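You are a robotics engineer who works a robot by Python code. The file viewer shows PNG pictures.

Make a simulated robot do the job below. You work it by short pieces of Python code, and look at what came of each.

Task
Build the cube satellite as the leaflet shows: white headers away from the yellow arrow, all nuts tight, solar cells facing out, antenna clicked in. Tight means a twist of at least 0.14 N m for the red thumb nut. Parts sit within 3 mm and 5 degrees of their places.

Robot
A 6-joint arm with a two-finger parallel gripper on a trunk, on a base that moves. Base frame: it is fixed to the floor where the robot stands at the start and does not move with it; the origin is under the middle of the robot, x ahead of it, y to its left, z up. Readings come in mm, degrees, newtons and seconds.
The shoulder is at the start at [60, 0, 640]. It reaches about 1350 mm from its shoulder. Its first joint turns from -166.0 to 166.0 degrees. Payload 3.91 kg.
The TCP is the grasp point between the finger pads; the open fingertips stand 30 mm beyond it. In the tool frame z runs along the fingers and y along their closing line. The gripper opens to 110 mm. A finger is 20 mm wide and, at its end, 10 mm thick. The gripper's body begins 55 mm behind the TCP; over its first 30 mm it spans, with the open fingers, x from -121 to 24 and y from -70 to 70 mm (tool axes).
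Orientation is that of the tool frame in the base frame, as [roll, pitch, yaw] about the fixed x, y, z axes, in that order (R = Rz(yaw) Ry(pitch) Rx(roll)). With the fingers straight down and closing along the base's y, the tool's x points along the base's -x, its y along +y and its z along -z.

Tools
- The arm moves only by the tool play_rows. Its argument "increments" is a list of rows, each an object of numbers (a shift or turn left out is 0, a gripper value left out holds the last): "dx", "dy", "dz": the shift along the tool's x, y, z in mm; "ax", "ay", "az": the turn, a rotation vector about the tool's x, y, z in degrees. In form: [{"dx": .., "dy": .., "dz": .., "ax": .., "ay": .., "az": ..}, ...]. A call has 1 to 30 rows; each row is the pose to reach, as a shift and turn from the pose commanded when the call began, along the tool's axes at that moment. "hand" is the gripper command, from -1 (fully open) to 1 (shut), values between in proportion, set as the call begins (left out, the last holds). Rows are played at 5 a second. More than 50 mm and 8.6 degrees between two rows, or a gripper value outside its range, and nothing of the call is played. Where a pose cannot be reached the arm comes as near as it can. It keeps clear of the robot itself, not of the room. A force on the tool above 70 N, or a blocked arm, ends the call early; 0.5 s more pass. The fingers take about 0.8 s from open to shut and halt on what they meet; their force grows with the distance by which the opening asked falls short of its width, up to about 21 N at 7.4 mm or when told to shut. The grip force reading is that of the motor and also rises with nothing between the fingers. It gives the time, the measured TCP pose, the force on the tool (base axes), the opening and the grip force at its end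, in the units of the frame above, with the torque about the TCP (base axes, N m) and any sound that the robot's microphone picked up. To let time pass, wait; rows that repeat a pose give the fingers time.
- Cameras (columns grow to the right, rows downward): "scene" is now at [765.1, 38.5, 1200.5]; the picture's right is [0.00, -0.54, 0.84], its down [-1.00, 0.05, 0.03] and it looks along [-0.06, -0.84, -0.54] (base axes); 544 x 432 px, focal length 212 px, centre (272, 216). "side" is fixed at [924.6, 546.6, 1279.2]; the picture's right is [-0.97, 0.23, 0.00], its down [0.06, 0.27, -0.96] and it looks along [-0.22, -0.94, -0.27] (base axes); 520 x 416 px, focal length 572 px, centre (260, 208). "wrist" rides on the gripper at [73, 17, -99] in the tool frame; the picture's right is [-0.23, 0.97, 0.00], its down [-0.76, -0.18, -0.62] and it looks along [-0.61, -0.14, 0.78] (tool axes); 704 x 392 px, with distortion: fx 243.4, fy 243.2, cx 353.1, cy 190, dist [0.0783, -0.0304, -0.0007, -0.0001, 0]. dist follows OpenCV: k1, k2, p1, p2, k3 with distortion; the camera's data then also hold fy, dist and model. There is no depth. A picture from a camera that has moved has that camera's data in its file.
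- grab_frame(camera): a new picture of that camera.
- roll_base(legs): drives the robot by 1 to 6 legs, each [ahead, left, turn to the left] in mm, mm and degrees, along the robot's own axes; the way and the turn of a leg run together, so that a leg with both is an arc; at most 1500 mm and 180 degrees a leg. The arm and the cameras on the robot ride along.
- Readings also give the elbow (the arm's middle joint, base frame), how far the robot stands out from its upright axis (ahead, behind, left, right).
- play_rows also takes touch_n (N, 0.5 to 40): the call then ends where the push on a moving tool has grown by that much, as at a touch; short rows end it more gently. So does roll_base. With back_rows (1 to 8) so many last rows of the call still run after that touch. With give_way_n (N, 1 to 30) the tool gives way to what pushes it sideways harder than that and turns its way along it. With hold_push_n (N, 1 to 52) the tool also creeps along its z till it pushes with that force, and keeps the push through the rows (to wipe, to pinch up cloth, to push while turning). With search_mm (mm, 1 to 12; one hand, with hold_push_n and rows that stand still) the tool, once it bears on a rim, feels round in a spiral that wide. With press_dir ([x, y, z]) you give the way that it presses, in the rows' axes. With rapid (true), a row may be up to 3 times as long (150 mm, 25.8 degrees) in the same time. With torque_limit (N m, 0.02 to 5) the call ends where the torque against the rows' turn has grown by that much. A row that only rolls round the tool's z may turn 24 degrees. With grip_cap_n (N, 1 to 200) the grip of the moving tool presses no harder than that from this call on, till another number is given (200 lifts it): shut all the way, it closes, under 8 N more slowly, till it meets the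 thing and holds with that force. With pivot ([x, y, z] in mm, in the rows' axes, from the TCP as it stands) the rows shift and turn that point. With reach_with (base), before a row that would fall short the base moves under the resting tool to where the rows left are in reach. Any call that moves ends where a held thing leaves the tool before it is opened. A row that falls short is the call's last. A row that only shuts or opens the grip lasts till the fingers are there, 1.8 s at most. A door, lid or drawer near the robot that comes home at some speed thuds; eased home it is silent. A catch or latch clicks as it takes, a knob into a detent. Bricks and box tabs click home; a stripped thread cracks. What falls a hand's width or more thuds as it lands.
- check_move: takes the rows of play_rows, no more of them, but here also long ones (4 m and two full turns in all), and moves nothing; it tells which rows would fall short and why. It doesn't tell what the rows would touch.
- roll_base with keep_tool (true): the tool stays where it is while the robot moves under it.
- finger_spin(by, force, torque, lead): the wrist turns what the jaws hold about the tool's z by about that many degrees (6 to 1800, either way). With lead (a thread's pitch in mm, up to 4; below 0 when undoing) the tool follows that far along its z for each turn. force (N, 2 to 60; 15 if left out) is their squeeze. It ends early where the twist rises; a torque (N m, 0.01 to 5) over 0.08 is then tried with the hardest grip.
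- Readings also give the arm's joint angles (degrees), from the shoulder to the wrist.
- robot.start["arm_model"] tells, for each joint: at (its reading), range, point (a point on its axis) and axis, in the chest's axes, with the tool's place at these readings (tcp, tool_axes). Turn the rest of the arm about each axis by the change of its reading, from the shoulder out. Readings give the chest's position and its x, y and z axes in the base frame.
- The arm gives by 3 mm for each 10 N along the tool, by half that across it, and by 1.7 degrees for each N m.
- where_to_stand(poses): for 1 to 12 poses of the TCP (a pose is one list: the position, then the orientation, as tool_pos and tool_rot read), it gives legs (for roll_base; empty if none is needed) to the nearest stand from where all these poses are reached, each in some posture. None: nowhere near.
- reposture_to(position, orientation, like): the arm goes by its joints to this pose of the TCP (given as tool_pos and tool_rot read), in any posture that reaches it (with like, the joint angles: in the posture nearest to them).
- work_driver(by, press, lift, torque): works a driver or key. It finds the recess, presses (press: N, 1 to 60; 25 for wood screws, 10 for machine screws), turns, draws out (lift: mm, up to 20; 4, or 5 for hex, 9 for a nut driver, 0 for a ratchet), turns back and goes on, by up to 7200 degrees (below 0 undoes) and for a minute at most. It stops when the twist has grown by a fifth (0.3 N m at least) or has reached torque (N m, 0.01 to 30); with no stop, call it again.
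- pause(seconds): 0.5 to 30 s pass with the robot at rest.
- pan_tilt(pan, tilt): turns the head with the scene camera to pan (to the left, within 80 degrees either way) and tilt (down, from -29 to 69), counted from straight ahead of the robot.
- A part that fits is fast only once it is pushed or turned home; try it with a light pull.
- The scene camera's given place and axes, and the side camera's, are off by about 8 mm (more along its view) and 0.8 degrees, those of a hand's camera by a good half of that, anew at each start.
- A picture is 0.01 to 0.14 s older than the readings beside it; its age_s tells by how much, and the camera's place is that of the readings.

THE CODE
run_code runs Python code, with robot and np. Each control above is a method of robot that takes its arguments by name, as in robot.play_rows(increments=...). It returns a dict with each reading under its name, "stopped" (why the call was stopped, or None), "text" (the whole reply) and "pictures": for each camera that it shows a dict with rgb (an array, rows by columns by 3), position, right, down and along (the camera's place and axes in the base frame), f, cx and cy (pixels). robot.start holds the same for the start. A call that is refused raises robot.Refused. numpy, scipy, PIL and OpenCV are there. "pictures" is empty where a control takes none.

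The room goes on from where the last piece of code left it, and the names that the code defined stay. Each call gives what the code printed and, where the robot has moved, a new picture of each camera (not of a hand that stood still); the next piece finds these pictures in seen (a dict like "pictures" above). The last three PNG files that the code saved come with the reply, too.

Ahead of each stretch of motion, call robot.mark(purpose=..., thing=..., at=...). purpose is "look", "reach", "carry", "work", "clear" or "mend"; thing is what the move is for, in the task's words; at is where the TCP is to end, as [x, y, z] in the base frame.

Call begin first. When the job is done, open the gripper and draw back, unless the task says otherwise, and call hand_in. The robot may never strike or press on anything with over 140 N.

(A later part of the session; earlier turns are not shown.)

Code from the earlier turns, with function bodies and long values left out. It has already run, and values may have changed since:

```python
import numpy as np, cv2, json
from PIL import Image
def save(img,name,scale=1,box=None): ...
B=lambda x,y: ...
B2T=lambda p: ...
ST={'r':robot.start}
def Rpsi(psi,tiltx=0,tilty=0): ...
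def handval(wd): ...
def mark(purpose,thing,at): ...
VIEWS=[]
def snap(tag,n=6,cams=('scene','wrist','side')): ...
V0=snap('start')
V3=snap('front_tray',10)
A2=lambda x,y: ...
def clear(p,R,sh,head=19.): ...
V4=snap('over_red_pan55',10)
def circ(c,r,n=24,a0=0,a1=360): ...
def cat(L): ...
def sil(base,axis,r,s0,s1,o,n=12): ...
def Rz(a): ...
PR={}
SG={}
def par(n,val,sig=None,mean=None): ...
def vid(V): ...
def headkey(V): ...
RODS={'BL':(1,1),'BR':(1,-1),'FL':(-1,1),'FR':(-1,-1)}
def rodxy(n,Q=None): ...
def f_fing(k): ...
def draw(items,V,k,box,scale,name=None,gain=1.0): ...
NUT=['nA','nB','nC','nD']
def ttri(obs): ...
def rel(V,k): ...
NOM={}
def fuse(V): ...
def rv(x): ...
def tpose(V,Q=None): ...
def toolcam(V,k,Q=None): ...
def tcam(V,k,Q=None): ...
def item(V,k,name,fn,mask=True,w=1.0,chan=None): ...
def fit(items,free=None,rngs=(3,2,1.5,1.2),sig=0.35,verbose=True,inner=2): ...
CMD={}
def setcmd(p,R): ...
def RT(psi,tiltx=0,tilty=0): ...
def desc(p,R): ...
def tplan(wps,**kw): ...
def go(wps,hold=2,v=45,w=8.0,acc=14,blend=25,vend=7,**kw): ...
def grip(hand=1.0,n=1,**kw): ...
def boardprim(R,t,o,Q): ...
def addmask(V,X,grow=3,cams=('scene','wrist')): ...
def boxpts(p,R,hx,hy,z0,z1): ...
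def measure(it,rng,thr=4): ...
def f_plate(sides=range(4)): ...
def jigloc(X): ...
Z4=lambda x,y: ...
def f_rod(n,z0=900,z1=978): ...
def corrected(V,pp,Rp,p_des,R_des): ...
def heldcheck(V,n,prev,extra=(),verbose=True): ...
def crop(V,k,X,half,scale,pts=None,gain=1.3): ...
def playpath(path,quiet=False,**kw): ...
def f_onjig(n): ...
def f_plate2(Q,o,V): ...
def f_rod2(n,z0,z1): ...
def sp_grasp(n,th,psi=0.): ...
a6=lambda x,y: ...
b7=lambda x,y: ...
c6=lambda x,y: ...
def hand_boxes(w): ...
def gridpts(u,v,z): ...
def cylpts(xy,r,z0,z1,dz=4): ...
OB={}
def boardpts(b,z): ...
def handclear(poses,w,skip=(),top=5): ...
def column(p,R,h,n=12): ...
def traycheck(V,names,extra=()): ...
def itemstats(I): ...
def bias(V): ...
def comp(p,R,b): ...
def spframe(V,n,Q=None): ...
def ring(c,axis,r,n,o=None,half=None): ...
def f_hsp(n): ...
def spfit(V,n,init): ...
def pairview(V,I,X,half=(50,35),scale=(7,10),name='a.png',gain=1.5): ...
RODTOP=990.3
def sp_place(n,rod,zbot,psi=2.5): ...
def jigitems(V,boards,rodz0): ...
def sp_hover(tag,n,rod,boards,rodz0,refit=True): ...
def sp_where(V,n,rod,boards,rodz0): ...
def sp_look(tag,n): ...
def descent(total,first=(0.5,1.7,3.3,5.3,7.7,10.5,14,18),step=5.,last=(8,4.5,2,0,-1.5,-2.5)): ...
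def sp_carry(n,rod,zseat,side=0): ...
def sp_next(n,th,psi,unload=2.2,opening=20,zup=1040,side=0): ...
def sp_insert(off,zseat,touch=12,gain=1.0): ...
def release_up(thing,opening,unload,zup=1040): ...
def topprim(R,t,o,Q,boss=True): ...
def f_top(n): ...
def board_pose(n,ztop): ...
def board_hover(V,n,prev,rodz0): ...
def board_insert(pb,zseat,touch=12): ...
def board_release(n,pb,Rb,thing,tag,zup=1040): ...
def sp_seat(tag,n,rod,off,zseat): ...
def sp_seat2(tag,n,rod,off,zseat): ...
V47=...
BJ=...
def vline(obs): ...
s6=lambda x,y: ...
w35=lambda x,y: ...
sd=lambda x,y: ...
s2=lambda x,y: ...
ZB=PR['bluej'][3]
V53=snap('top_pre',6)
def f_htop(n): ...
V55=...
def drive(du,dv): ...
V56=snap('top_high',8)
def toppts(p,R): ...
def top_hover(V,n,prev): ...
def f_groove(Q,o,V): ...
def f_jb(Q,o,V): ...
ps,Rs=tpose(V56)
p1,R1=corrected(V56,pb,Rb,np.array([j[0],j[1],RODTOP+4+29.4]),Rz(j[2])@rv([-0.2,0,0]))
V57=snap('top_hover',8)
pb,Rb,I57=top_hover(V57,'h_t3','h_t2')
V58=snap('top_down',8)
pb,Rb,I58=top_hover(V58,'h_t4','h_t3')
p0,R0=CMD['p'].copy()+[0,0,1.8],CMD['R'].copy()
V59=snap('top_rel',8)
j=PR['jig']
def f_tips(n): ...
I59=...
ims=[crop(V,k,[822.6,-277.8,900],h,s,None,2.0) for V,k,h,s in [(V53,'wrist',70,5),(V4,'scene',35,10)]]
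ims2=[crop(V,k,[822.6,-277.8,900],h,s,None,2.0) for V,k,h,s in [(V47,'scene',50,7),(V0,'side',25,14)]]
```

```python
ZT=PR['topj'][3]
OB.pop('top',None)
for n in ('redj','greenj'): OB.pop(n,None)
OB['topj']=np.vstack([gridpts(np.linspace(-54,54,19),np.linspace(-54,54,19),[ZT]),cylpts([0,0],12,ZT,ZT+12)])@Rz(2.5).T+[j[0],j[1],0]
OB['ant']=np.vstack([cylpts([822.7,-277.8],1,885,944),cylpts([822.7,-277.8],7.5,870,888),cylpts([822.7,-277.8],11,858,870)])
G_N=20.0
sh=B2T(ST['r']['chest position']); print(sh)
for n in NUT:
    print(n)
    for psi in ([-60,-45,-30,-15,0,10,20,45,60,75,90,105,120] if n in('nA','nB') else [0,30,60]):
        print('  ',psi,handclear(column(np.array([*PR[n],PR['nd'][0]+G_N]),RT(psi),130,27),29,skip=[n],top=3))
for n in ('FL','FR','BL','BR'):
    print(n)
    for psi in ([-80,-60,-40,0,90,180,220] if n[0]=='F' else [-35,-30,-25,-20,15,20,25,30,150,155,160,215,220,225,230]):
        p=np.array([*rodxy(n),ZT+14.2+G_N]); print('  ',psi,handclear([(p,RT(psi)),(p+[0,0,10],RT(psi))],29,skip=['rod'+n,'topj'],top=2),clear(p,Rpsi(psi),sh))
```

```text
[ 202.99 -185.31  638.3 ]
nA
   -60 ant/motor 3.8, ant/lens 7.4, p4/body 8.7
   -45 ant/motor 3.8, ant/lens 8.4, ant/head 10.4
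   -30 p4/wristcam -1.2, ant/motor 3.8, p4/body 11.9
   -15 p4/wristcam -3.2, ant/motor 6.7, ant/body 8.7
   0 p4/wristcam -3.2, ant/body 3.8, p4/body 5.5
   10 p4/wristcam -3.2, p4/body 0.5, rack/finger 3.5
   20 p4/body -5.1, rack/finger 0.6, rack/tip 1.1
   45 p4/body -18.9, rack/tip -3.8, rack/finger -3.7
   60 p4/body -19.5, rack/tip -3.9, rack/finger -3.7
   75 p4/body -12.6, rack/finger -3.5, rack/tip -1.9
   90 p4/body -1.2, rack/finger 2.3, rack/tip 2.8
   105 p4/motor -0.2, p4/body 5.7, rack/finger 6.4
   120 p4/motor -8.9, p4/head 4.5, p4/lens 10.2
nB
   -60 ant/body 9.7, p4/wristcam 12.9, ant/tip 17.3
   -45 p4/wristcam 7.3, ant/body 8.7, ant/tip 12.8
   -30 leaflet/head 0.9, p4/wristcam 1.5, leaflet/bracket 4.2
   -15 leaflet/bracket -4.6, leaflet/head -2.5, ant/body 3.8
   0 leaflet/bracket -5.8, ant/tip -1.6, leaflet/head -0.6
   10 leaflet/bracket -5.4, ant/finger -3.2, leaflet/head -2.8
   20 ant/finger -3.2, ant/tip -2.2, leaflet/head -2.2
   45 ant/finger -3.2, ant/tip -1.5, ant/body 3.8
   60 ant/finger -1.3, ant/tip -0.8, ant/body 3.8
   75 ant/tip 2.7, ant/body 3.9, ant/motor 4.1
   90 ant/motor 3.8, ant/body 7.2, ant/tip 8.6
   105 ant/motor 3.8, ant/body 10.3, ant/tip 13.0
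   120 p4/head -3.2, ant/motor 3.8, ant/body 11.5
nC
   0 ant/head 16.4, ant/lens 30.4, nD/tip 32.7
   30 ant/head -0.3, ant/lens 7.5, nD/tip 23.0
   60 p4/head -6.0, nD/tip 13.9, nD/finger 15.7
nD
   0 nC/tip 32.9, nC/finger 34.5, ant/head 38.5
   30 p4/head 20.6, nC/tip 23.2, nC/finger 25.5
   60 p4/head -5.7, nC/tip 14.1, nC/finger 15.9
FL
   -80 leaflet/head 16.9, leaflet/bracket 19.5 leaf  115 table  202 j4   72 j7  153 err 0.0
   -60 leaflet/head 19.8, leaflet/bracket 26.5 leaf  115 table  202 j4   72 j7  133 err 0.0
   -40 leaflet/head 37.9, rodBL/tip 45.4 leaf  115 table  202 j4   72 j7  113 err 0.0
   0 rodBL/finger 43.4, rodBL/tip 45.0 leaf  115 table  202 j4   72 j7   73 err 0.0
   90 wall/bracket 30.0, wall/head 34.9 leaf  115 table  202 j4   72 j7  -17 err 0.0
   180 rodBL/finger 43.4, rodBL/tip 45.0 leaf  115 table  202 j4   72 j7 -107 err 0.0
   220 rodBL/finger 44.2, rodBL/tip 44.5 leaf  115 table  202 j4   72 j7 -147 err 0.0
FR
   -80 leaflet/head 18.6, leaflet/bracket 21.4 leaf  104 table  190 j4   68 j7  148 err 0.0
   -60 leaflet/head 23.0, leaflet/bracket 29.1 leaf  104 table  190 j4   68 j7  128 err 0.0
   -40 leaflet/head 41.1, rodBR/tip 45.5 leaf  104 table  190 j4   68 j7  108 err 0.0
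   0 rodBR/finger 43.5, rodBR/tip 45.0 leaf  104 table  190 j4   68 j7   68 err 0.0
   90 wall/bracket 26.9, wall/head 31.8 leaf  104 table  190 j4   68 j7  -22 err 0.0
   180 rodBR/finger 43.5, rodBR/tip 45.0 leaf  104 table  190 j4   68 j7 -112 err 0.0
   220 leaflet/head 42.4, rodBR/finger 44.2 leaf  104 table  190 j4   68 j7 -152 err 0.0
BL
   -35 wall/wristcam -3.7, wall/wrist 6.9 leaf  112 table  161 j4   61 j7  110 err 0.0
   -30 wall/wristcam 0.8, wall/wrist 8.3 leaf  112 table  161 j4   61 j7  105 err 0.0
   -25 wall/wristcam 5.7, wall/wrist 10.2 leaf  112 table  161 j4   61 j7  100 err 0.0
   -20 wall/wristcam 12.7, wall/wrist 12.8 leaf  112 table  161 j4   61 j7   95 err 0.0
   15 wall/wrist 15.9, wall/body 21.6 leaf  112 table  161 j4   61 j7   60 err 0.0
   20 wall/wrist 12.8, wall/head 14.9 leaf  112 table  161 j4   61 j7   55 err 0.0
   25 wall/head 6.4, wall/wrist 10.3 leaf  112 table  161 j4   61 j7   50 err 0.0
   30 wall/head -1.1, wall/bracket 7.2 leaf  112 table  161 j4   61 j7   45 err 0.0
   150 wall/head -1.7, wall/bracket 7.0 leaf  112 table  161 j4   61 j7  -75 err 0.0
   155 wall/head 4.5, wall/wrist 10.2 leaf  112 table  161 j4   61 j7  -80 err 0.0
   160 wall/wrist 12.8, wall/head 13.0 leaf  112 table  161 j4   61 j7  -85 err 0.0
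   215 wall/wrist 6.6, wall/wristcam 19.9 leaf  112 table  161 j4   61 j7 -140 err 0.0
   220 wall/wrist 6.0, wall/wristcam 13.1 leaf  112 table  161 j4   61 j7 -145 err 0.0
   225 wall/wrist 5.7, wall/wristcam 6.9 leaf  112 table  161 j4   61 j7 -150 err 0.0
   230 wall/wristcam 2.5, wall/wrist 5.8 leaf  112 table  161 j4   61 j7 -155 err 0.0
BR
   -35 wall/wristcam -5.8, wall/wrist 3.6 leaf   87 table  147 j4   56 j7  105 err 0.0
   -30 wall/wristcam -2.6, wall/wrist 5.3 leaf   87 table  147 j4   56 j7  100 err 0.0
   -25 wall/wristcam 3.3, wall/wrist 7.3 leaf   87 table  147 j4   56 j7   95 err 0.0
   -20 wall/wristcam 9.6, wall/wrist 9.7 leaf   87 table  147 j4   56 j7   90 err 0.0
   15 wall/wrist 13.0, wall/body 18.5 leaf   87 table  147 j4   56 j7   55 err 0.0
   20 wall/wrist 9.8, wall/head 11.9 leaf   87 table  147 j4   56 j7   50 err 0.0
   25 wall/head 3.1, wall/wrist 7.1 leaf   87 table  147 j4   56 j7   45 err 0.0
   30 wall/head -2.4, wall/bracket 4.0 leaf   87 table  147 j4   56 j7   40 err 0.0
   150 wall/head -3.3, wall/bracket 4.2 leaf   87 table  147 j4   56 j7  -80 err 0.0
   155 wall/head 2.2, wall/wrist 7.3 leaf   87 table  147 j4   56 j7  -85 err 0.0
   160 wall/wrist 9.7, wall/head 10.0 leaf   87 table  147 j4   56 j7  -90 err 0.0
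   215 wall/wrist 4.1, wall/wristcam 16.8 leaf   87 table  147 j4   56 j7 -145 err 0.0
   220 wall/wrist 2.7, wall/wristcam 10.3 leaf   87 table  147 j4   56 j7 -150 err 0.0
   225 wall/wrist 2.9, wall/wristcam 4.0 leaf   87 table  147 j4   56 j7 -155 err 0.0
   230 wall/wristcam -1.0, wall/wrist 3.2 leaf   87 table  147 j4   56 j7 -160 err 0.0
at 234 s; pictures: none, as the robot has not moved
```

```python
def hand_boxes(w):
    I=np.eye(3); Rh=rv([0,24,0]); B=[]
    def ab(n,x0,x1,y0,y1,z0,z1): B.append((n,np.array([x0+x1,y0+y1,z0+z1])/2,I,np.abs([x1-x0,y1-y0,z1-z0])/2))
    for s in (1,-1):
        ab('tip',-10,10,s*w/2,s*(w/2+10),8,29.5); ab('finger',-10.5,10.5,s*w/2,s*(w/2+15),-55,8)
    ab('body',-22,24,-58,58,-105,-55); ab('motor',-46,-20,-22,22,-97,-55); ab('bracket',-125,60,-16,16,-142,-115); ab('flange',-38,38,-38,38,-165,-105); ab('wristcam',58,102,-6,38,-128,-84); ab('wrist',-42,42,-42,42,-260,-160)
    a=Rh[:,2]; f=np.array([-67.6,-1,-39.])
    B.append(('head',f-a*(8+37),Rh,np.array([21,30,37.]))); B.append(('lens',f-a*4,Rh,np.array([19,16,4.])))
    return B
NUTS_USED=[]
BT=np.array([-0.5,-0.5,2.0])
def nut_go(n,psi,opening=31,gn=G_N,zup=1050,via=None,hand=True):
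    pg=np.array([*PR[n],PR['nd'][0]+gn]); Rg=RT(psi); mark('reach','red thumb nut',pg); pg=pg-BT
    p0,R0=CMD['p'].copy(),CMD['R'].copy()
    wps=[([p0[0],p0[1],zup],R0)]+(via or [([915,-270,1058],RT(psi/2))])+[(pg+[0,0,135],Rg),(pg+[0,0,60],Rg),(pg,Rg)]
    path=tplan(wps,v=40,blend=20,vend=4); print(len(path),handclear([(p+BT,R) for p,R in path],opening,skip=[n,'topj']+NUTS_USED))
    return playpath(path+[path[-1]]*2,hand=handval(opening) if hand else None) if hand else playpath(path+[path[-1]]*2)
def nut_look(tag,n):
    V=snap(tag,6); I=traycheck(V,[m for m in NUT if m not in NUTS_USED]); p,R=tpose(V); g=R.T@(np.array([*PR[n],PR['nd'][0]])-p); print('nut top in tool',g); return V,g,I
r=nut_go('nC',0,hand=False)
V60,g,I60=nut_look('n1_pre','nC')
pairview(V60,I60,[*PR['nC'],868],half=(70,50),scale=(5,7),gain=1.3)
```

```text
20 ant/head 16.4, rodFL/tip 24.2, rodBL/tip 24.7, rodFR/tip 26.6, rodBR/tip 26.9
t 238.6 uvz [ 778.44 -192.98  892.1 ] psi -0.30 lean [-0.  0.] F [-0.    0.32  0.  ] M [-0.02 -0.01  0.02] w 31.4 g 0.0 stopped None
   read-cmd [ 1.6  -0.59  1.26] [ 0.   0.  -0.3] mean F [-0.37 -0.2   0.48]
edge fit: n 122 median |r| 0.36 px within .5 px 0.73
tool [ 777.83 -192.46  891.04] psi -0.27 lean [0.03 0.02] seen-cmd [ 0.99 -0.08  0.21] nz [-0.12  0.09 -1.14  0.04  0.02  0.03]
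nut top in tool [-0.44 -1.49 18.2 ]
at 239 s; pictures: scene, wrist, side, a.png
```

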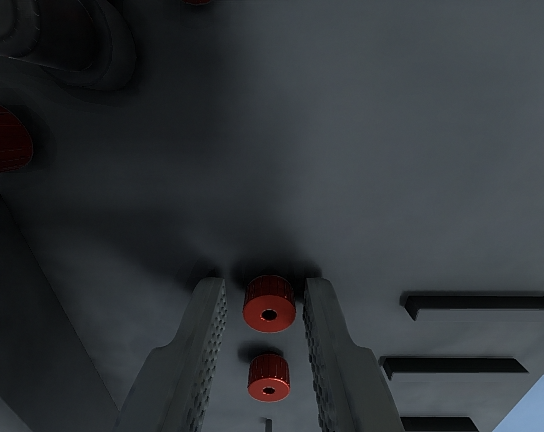

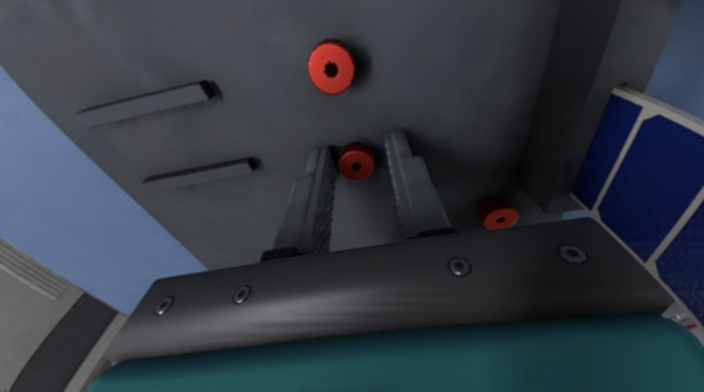

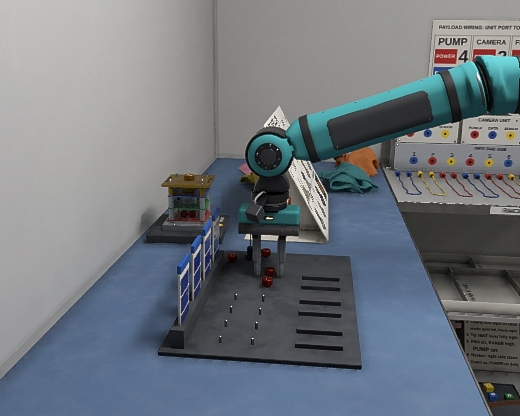

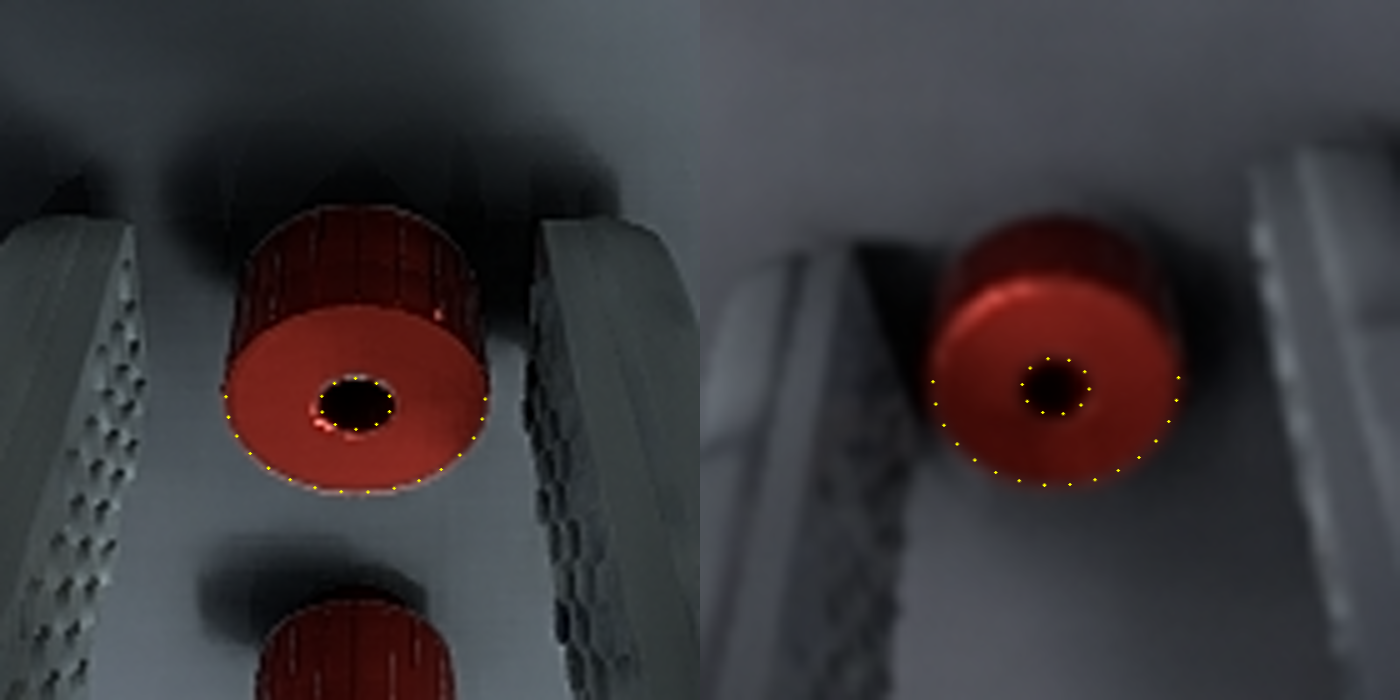

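```python
r=grip(1.0); NUTS_USED.append('nC'); OB.pop('nC',None)
V61=snap('n1_grip',6)
par('nh',[14.0,9.9,2.9],[1,.3,.3])
def nutframe(V,n,Q=None):
    Q=Q or PR; p,R=tpose(V,Q); h=Q[n]; return p+R@h[:3], R@rv([h[3],h[4],0])[:,2]
def nutprim(t,a,o,Q,gripped=True):
    H,r,ri=Q['nh']; s=58 if gripped else 80
    return cat([ring(t+0.4*a,a,r,22,o,(180-s,180+s)),ring(t,a,ri,14,o),ring(t+(H-0.4)*a,a,r,22,o,(-s,s))])
def f_hnut(n): return lambda Q,o,V:nutprim(*nutframe(V,n,Q),o,Q)
def nutfit(V,n,init,free=(),tilt=.7):
    par(n,init,[3,1,3,tilt,tilt]); SG[n][0][3:]=0; I=[item(V,k,'held',f_hnut(n),mask=False,chan=None) for k in ['scene','wrist']]
    SD=fit(I,free=[n]+list(free),rngs=(5,3,2,1.5)); print('nut in hand',PR[n],'+-',SD[n]); return I
I61=nutfit(V61,'h_n1',[g[0],0.3,g[2],0,0],free=['nh']); print(PR['nh'])
pairview(V61,I61,[*PR['nC'],868],half=(50,35),scale=(7,10),gain=1.4,name='b.png')
def f_rodtip(n): return lambda Q,o,V:cat([sil([*rodxy(n,Q),0],[0,0,1],2.4,982.5,988,o,6),circ([*rodxy(n,Q),RODTOP],1.5,8)])
ONROD={}
def topitems(V,skip=()):
    I=[item(V,k,'topj',f_top('topj')) for k in ['scene','wrist']]
    I+=[item(V,k,'tip'+m,f_rodtip(m)) for k in ['scene','wrist'] for m in RODS if m not in ONROD and m not in skip]
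    return I
def nutmask(V,t,a): addmask(V,np.vstack([ring(t,a,10,16)[0],ring(t+14*a,a,10,16)[0]]),2)
def nut_where(V,n,rod):
    t,a=nutframe(V,n); nutmask(V,t,a)
    for m in ONROD:
        if m!=rod: nutmask(V,np.array([*rodxy(m),ONROD[m]]),np.array([0,0,-1.]))
    J=topitems(V); fit(J,free=['nz_'+vid(V)],rngs=(5,3,2,1.5))
    t,a=nutframe(V,n); b=t+PR['nh'][0]*a; off=b-[*rodxy(rod),RODTOP]; p,R=tpose(V)
    print('tool',desc(p,R),'seen-cmd',p-CMD['p'],'nz',PR['nz_'+vid(V)]); print('nut foot - rod tip',off,'above plate %.2f'%(b[2]-ZT),'lean',np.degrees(a[:2]))
    return off,a,J
def nut_carry(n,rod,psi,via=None,bj=None):
    R=RT(psi); h=PR[n]; ph=np.array([*rodxy(rod),RODTOP+4.5])-R@(h[:3]+[0,0,PR['nh'][0]])-(BJ if bj is None else bj)
    mark('carry','red thumb nut',ph-[0,0,6]); p0,R0=CMD['p'].copy(),CMD['R'].copy()
    wps=[(p0+[0,0,60],R0),([p0[0],p0[1],1050],R0)]+(via or [([915,-300,1066],RT(psi*0.6))])+[(ph+[0,0,32],R),(ph,R)]
    path=tplan(wps,v=40,blend=18,vend=5); print(len(path),handclear(path,20,skip=NUTS_USED+['topj','rod'+rod]))
    return playpath(path+[path[-1]]*2)
BJ=np.array([-0.5,-0.5,1.0])
if 17.5<r['width']<21:
    r=nut_carry('h_n1','FR',170,via=[([900,-280,1066],RT(85))])
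    V62=snap('n1_hover',8)
    I62=nutfit(V62,'h_n1',PR['h_n1'].copy())
    off,a,J62=nut_where(V62,'h_n1','FR')
    pairview(V62,I62+J62,[*rodxy('FR'),990],half=(100,70),scale=(3.5,5),gain=1.2)
```

```text
t 239.4 uvz [ 778.53 -192.63  892.5 ] psi -0.30 lean [-0.1  0. ] F [-0.06 -0.44  0.1 ] M [ 0.   -0.01  0.  ] w 18.3 g 20.9 stopped None
   read-cmd [ 1.69 -0.25  1.66] [ 0.   0.1 -0.3] mean F [0.19 0.25 0.04]
edge fit: n 115 median |r| 0.21 px within .5 px 0.90
nut in hand [-1.05  0.28 18.15  0.02  0.57] +- [0.05 0.04 0.06 0.39 0.35]
[11.82  9.77  2.79]
32 ant/head 15.9, ant/lens 29.9, nD/tip 30.9, leaflet/wristcam 32.1, nD/finger 35.2
t 246.7 uvz [ 953.97 -489.59 1025.1 ] psi 169.60 lean [ 0.28 -0.15] F [ 0.41  0.04 -0.5 ] M [-0.02  0.02  0.01] w 18.3 g 20.6 stopped None
   read-cmd [ 0.32 -2.5   1.34] [-0.15 -0.28 -0.4 ] mean F [-0.66  0.38  0.18]
edge fit: n 101 median |r| 0.44 px within .5 px 0.53
nut in hand [-1.26  0.29 21.02 -0.06 -0.73] +- [0.06 0.08 0.04 0.59 0.43]
edge fit: n 429 median |r| 0.23 px within .5 px 0.73
tool [ 955.08 -489.84 1024.29] psi 169.53 lean [ 0.16 -0.02] seen-cmd [ 1.43 -2.75  0.52] nz [ 1.91  0.38 -0.6   0.04  0.11 -0.07]
nut foot - rod tip [ 2.07 -1.91  1.15] above plate 10.71 lean [0.23 0.71]
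at 247 s; pictures: scene, wrist, side, b.png, a.png
```

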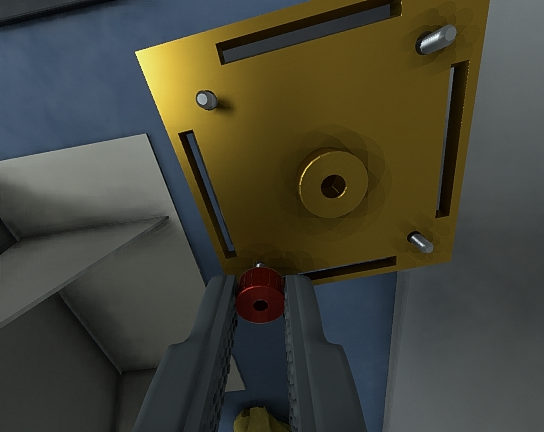

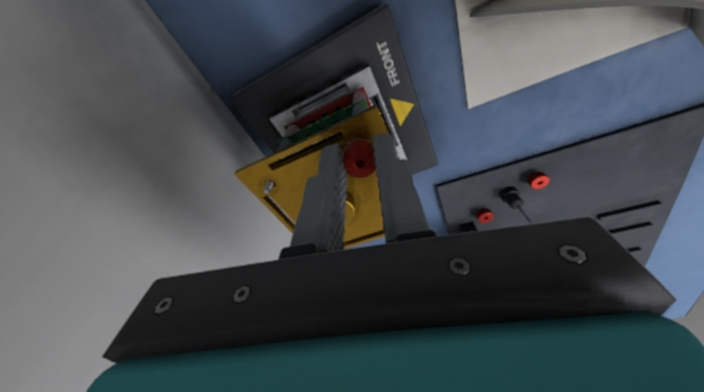

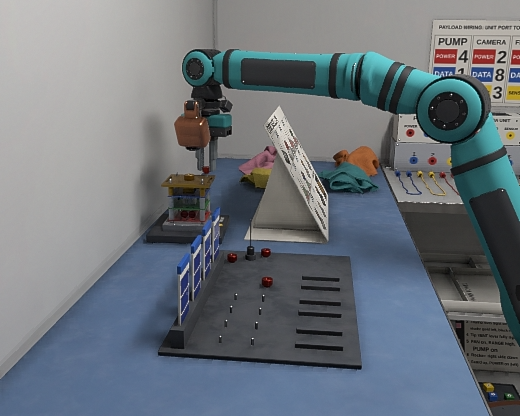

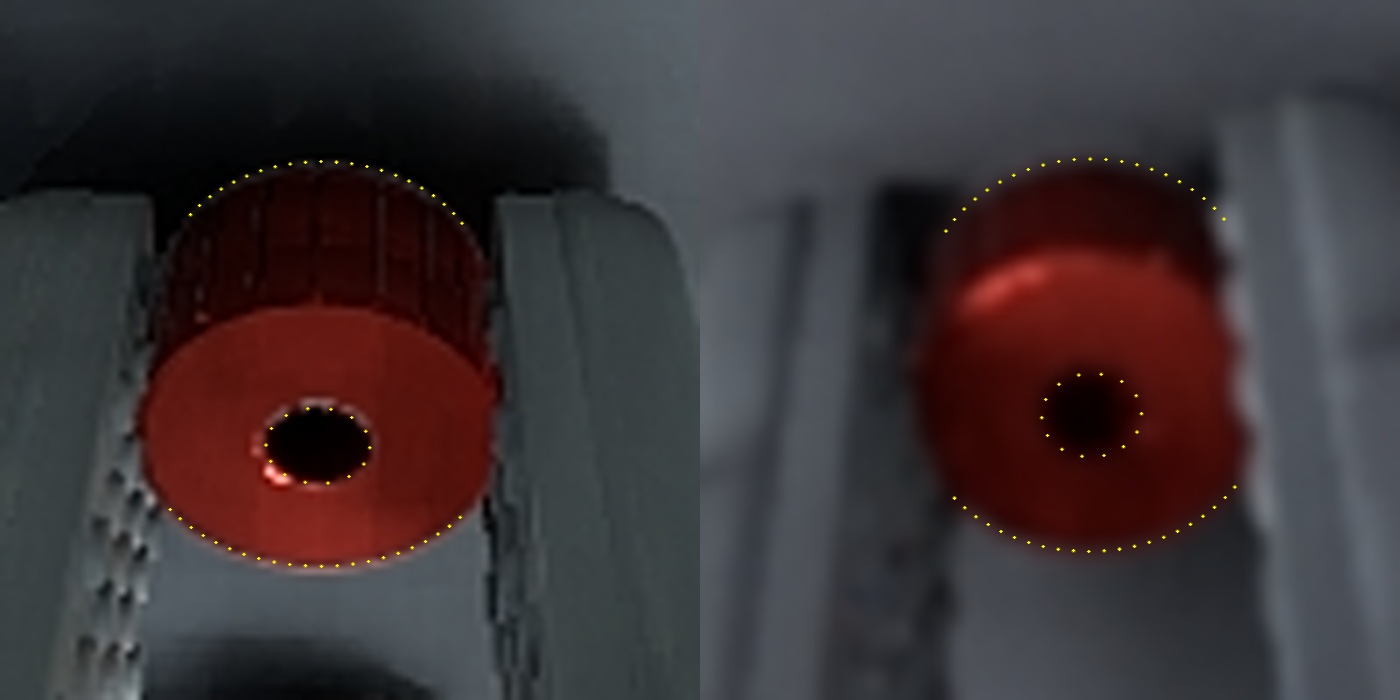

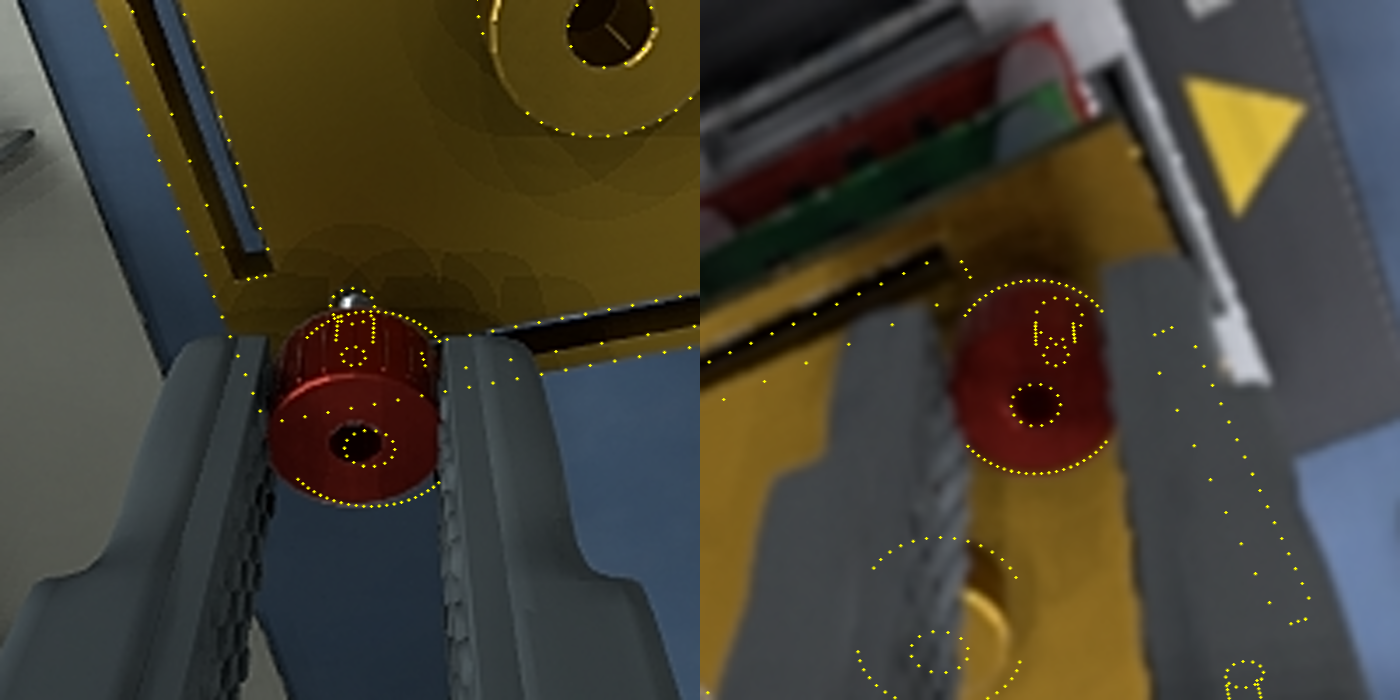

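```python
import inspect
from scipy.spatial.transform import Rotation as Rot
for V in VIEWS[-8:]:
    p,R=rel(V,'scene'); p0,R0=NOM[headkey(V)]
    pw,Rw=rel(V,'wrist'); pw0,Rw0=NOM['wrist']
    print(V['tag'],V['r']['head pan, tilt'],np.round(p-p0,2),np.round(np.degrees(Rot.from_matrix(R0.T@R).as_rotvec()),2),'| wrist',np.round(pw-pw0,2),np.round(np.degrees(Rot.from_matrix(Rw0.T@Rw).as_rotvec()),2), V['r']['width'])
print(PR['head_0_24'],PR['cal_scene'],PR['cal_wrist'],SG['head_0_24'])
print(V62['r'])
```

```text
top_side [-0.1, 23.9] [ 0.38 -0.47 -0.79] [ 0.02 -0.05 -0.04] | wrist [ 1.69 -1.24 -0.15] [-0.1   0.07 -0.09] 23.5
top_high [-0.1, 23.9] [ 0.75 -0.92  0.23] [ 0.02 -0.06  0.  ] | wrist [ 0.93 -0.53  0.42] [-0.12 -0.02  0.02] 23.5
top_hover [-0.1, 23.9] [ 0.76 -1.07  0.82] [-0.08  0.08 -0.02] | wrist [ 0.65 -1.85  1.05] [ 0.08 -0.06 -0.19] 23.5
top_down [-0.1, 23.9] [ 1.   -0.5  -0.37] [-0.07  0.03 -0.02] | wrist [ 1.66 -1.13  0.55] [ 0.03 -0.02 -0.03] 23.5
top_rel [-0.1, 23.9] [ 1.25  0.35 -0.18] [ 0.06 -0.08 -0.02] | wrist [ 0.69 -0.27 -0.12] [-0.03  0.03  0.13] 31.4
n1_pre [-0.1, 23.9] [ 0.84 -0.62  0.43] [ 0.01 -0.1  -0.03] | wrist [ 0.47 -0.98 -0.7 ] [-0.03  0.06  0.03] 31.4
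n1_grip [-0.1, 23.9] [ 0.84 -0.67  0.43] [-0.01 -0.14 -0.05] | wrist [ 0.47 -1.16 -0.73] [-0.    0.09  0.04] 18.3
n1_hover [-0.1, 23.9] [0.24 0.13 0.31] [ 0.12 -0.07  0.02] | wrist [2.23 1.83 0.33] [-0.13  0.06  0.01] 18.3
[-0.5  -0.04 -0.89  0.01  0.02  0.  ] [ 2.98  4.61 -9.02 -0.54  0.21 -0.19] [-2.8  -2.46  3.37 -0.4  -0.15 -0.04] (array([0., 0., 0., 0., 0., 0.]), array([0.4 , 0.4 , 0.4 , 0.06, 0.06, 0.06]))
{'stopped': None, 'text': "t: 246.7\ntool_pos: [742.6, -773.5, 1025.1]\ntool_rot: [-179.7, -0.1, -119.4]\ncontact_force: [0.4, -0.1, -0.5]\nmean force: [-0.5, 0.57, 0.18]\nmoment: [-0.01, 0.02, 0.01]\nwidth: 18.3\ngrasp_force: 20.6\njoint angles: [41.1, 21.5, 0.0, 67.1, 0.1, 90.9, -101.6]\nelbow: [325.4, -410.8, 1174.0]\njoints allow a turn about the tool's z of: [270.0, -70.0]\nrobot x, y, heading: [64.0, -238.6, -0.1]\nstands out: [758.0, 305.0, 305.0, 614.0]\nchest position: [130.8, -242.1, 638.7]\nchest axes: [[1.0, 0.0008, -0.0038], [-0.0008, 1.0, 0.0025], [0.0038, -0.0025, 1.0]]\nhead pan, tilt: [-0.1, 23.9]", 't': 246.7, 'tool_pos': [742.6, -773.5, 1025.1], 'tool_rot': [-179.7, -0.1, -119.4], 'contact_force': [0.4, -0.1, -0.5], 'mean force': [-0.5, 0.57, 0.18], 'moment': [-0.01, 0.02, 0.01], 'width': 18.3, 'grasp_force': 20.6, 'joint angles': [41.1, 21.5, 0.0, 67.1, 0.1, 90.9, -101.6], 'elbow': [325.4, -410.8, 1174.0], "joints allow a turn about the tool's z of": [270.0, -70.0], 'robot x, y, heading': [64.0, -238.6, -0.1], 'stands out': [758.0, 305.0, 305.0, 614.0], 'chest position': [130.8, -242.1, 638.7], 'chest axes': [[1.0, 0.0008, -0.0038], [-0.0008, 1.0, 0.0025], [0.0038, -0.0025, 1.0]], 'head pan, tilt': [-0.1, 23.9]}
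at 247 s; pictures: none, as the robot has not moved
```

```python
V63=snap('n1_hover2',8)
ims=[]
for V in [V61,V62,V63]:
    row_=[]
    for k,h,s in [('scene',60,5),('wrist',50,6)]:
        p,R=tpose(V); X=p+R@[0,0,20]
        pc,Rc=toolcam(V,k); c=tcam(V,k)
        pts=f_fing(k)(PR,c['position'],V)[0]
        row_.append(crop(V,k,X,h,s,pts,1.4))
    ims.append(np.hstack(row_))
Image.fromarray(np.vstack(ims)).save('a.png')
```

```text
at 247 s; pictures: a.png
```

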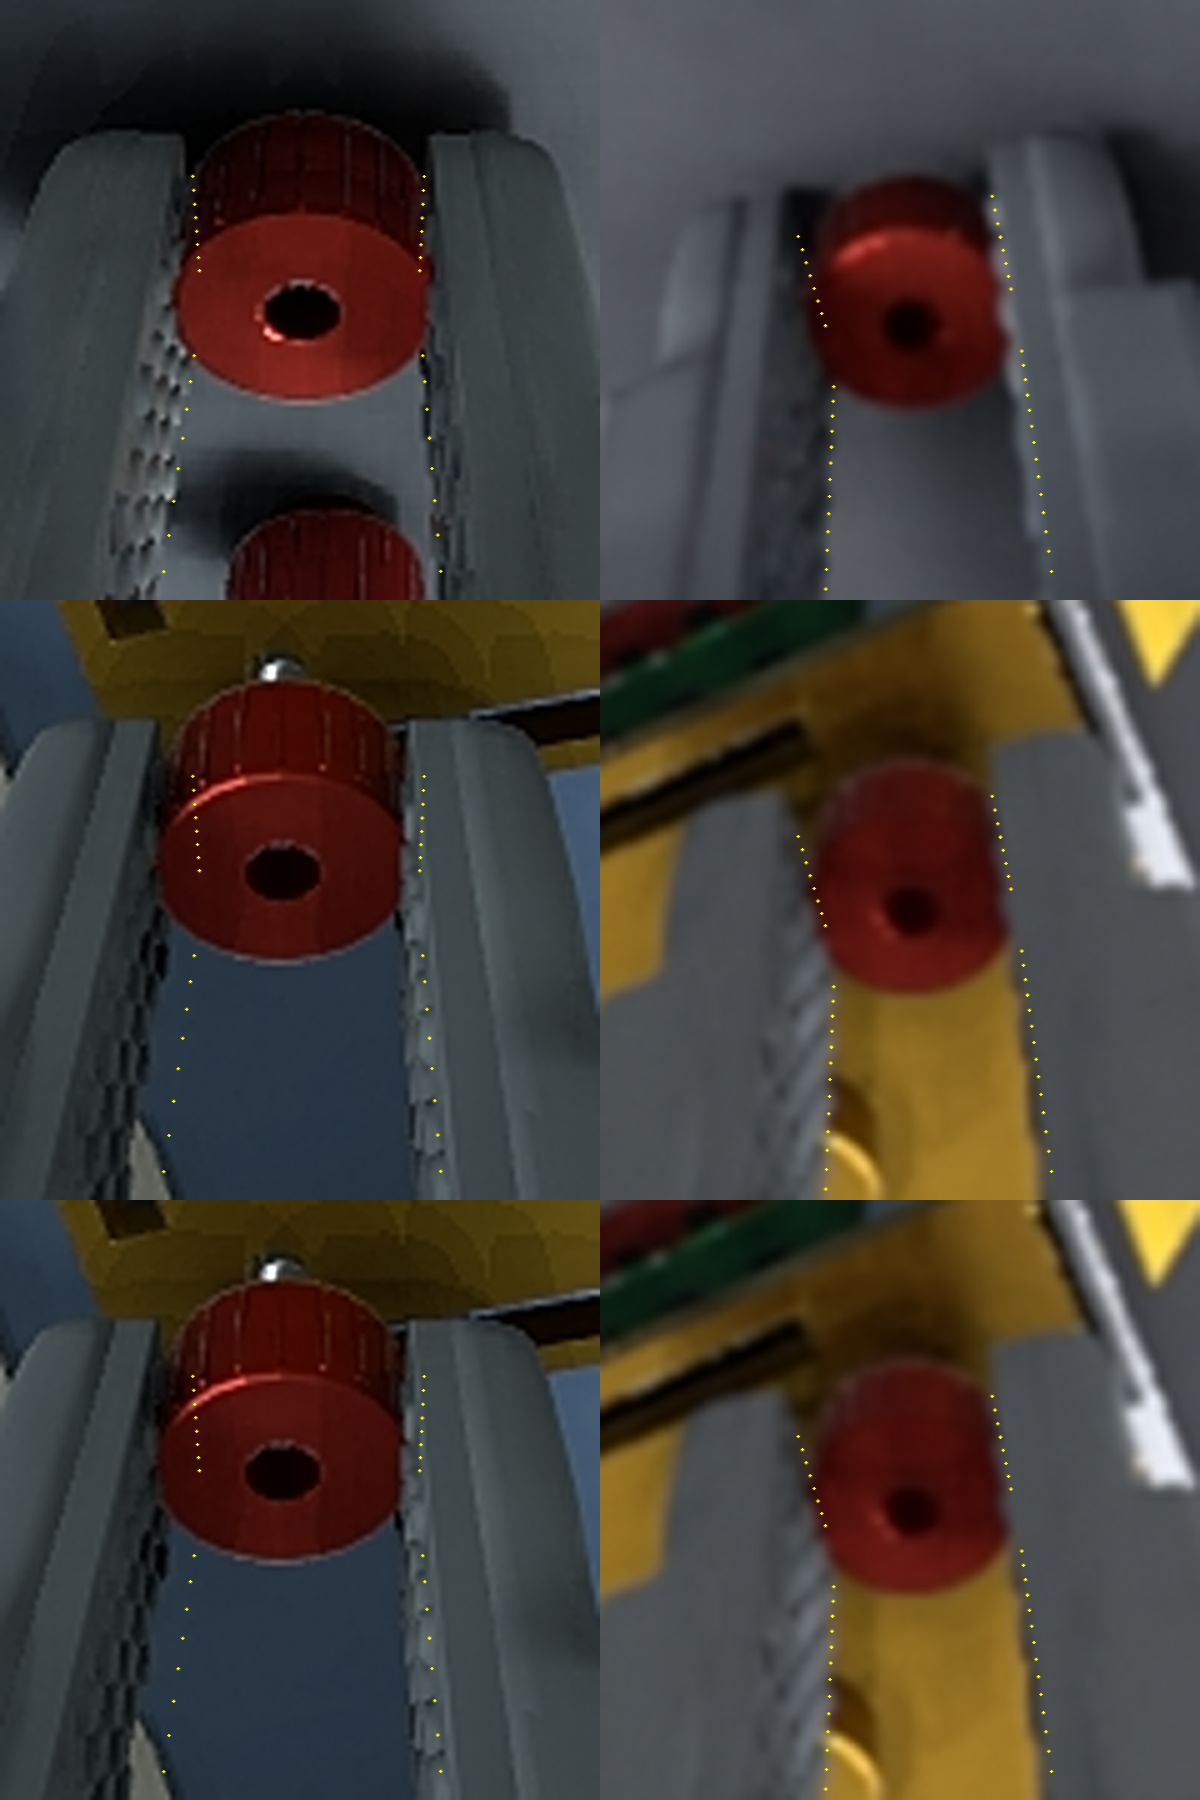

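```python
def toolcam(V,k,Q=None):
    Q=Q or PR; key='wrist' if k=='wrist' else headkey(V); p,R=NOM[key]; x=Q['cal_'+k]
    if k=='scene':
        x=x+Q[key]
        n='head_v'+vid(V)
        if n in Q: x=x+Q[n]
    return p+R@x[:3],R@rv(x[3:6])
for V in VIEWS:
    p,R=fuse(V); print(V['tag'],np.round(p),desc(p,R) if False else np.round(np.degrees(np.arctan2(R[1,1],R[0,1]))),V['r']['width'],V['r']['head pan, tilt'])
Image.fromarray(V63['scene']['rgb']).resize((1088,864),Image.LANCZOS).save('a.png')
Image.fromarray(V61['scene']['rgb']).resize((1088,864),Image.LANCZOS).save('b.png')
Image.fromarray(V63['side']['rgb']).resize((1040,832),Image.LANCZOS).save('c.png')
```

```text
start [ 584.  332. 1125.] 109.0 109.9 [-57.4, 3.3]
start_pan55 [ 584.  333. 1124.] 109.0 109.9 [55.0, -12.0]
leaflet [ 448. -432. 1020.] -0.0 109.9 [55.0, -12.0]
front_tray [ 535.  -62. 1069.] -0.0 109.9 [55.0, -12.0]
over_red_pan55 [ 678.  -37. 1069.] -0.0 109.9 [55.0, -12.0]
over_red [ 678.  -37. 1069.] -0.0 109.9 [0.0, 23.9]
pre_red [677. -56. 924.] -0.0 100.0 [-0.1, 23.9]
grip_red [674. -54. 895.] -0.0 100.0 [-0.1, 23.9]
grip_red2 [675. -55. 893.] -1.0 85.7 [-0.1, 23.9]
red_hover [ 988. -451. 1029.] 2.0 85.7 [-0.1, 23.9]
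red_on_rods [ 985. -449. 1017.] 3.0 85.7 [-0.1, 23.9]
red_tips [ 987. -450. 1016.] 3.0 85.7 [-0.1, 23.9]
red_half [ 988. -450.  946.] 2.0 85.7 [-0.1, 23.9]
red_down [ 988. -450.  919.] 2.0 85.7 [-0.1, 23.9]
red_rel [ 987. -449.  919.] 2.0 96.1 [-0.1, 23.9]
sp1_pre [776. -69. 917.] 0.0 23.3 [-0.1, 23.9]
sp1_grip [777. -70. 899.] -0.0 11.0 [-0.1, 23.9]
sp1_hover [1026. -476. 1035.] 2.0 11.0 [-0.1, 23.9]
sp1_down [1024. -477. 1021.] 2.0 11.0 [-0.1, 23.9]
sp1_down2 [1023. -476.  935.] 2.0 11.0 [-0.1, 23.9]
sp2_pre [778. -20. 902.] 0.0 22.8 [-0.1, 23.9]
sp2_grip [778. -20. 903.] 0.0 11.2 [-0.1, 23.9]
sp2_hover [ 953. -479. 1038.] 2.0 11.2 [-0.1, 23.9]
sp2_down [ 953. -479.  938.] 2.0 11.2 [-0.1, 23.9]
sp3_pre [822. -70. 897.] 22.0 23.0 [-0.1, 23.9]
sp3_grip [822. -70. 897.] 22.0 10.8 [-0.1, 23.9]
sp3_hover [1021. -403. 1036.] 3.0 10.7 [-0.1, 23.9]
sp3_down [1021. -403.  934.] 3.0 10.7 [-0.1, 23.9]
sp4_pre [821. -19. 900.] 22.0 19.8 [-0.1, 23.9]
sp4_grip [821. -19. 899.] 22.0 10.2 [-0.1, 23.9]
sp4_hover [ 948. -405. 1034.] 3.0 10.2 [-0.1, 23.9]
sp4_down [ 950. -404.  936.] 2.0 10.2 [-0.1, 23.9]
green_pre [ 681. -162.  892.] -1.0 99.4 [-0.1, 23.9]
green_grip [ 681. -162.  892.] -1.0 85.0 [-0.1, 23.9]
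green_hover [ 987. -449. 1020.] 2.0 85.0 [-0.1, 23.9]
green_down [ 987. -449.  947.] 3.0 85.0 [-0.1, 23.9]
green_rel [ 987. -448.  946.] 2.0 96.2 [-0.1, 23.9]
sp5_pre [779.  31. 899.] -0.0 19.6 [-0.1, 23.9]
sp5_grip [779.  30. 899.] -0.0 10.9 [-0.1, 23.9]
sp5_hover [1024. -476. 1036.] 2.0 10.8 [-0.1, 23.9]
sp5_down [1023. -475.  964.] 2.0 10.8 [-0.1, 23.9]
sp6_pre [778.  82. 900.] -0.0 20.0 [-0.1, 23.9]
sp6_grip [778.  82. 900.] -0.0 10.9 [-0.1, 23.9]
sp6_hover [ 952. -479. 1037.] 3.0 10.9 [-0.1, 23.9]
sp6_down [ 953. -477.  965.] 3.0 10.9 [-0.1, 23.9]
sp7_pre [822.  32. 898.] 21.0 20.0 [-0.1, 23.9]
sp7_grip [822.  31. 898.] 21.0 10.0 [-0.1, 23.9]
sp7_hover [1020. -403. 1036.] 3.0 10.0 [-0.1, 23.9]
sp7_down [1021. -401. 1021.] 3.0 10.0 [-0.1, 23.9]
sp7_down2 [1021. -401.  964.] 2.0 10.0 [-0.1, 23.9]
sp8_pre [825.  80. 897.] 15.0 20.5 [-0.1, 23.9]
sp8_grip [825.  81. 897.] 15.0 10.3 [-0.1, 23.9]
sp8_hover [ 949. -405. 1034.] 3.0 10.3 [-0.1, 23.9]
sp8_down [ 950. -406.  962.] 2.0 10.3 [-0.1, 23.9]
blue_pre [709.  53. 894.] 3.0 98.2 [-0.1, 23.9]
blue_grip [709.  53. 893.] 3.0 85.4 [-0.1, 23.9]
blue_hover [ 987. -447. 1022.] 2.0 85.4 [-0.1, 23.9]
blue_down [ 988. -449. 1008.] 2.0 85.4 [-0.1, 23.9]
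blue_down2 [ 987. -448.  977.] 2.0 85.4 [-0.1, 23.9]
blue_rel [ 987. -448.  977.] 3.0 96.3 [-0.1, 23.9]
top_pre [ 678. -264.  917.] -1.0 36.2 [-0.1, 23.9]
top_grip [ 677. -264.  917.] -1.0 23.5 [-0.1, 23.9]
top_side [ 987. -219. 1091.] 2.0 23.5 [-0.1, 23.9]
top_high [ 988. -445. 1092.] 2.0 23.5 [-0.1, 23.9]
top_hover [ 988. -450. 1056.] 2.0 23.5 [-0.1, 23.9]
top_down [ 986. -448. 1013.] 2.0 23.5 [-0.1, 23.9]
top_rel [ 987. -450. 1013.] 2.0 31.4 [-0.1, 23.9]
n1_pre [ 778. -193.  892.] -0.0 31.4 [-0.1, 23.9]
n1_grip [ 778. -192.  893.] -0.0 18.3 [-0.1, 23.9]
n1_hover [ 953. -490. 1025.] 170.0 18.3 [-0.1, 23.9]
n1_hover2 [ 953. -490. 1025.] 170.0 18.3 [-0.1, 23.9]
at 247 s; pictures: a.png, b.png, c.png
```

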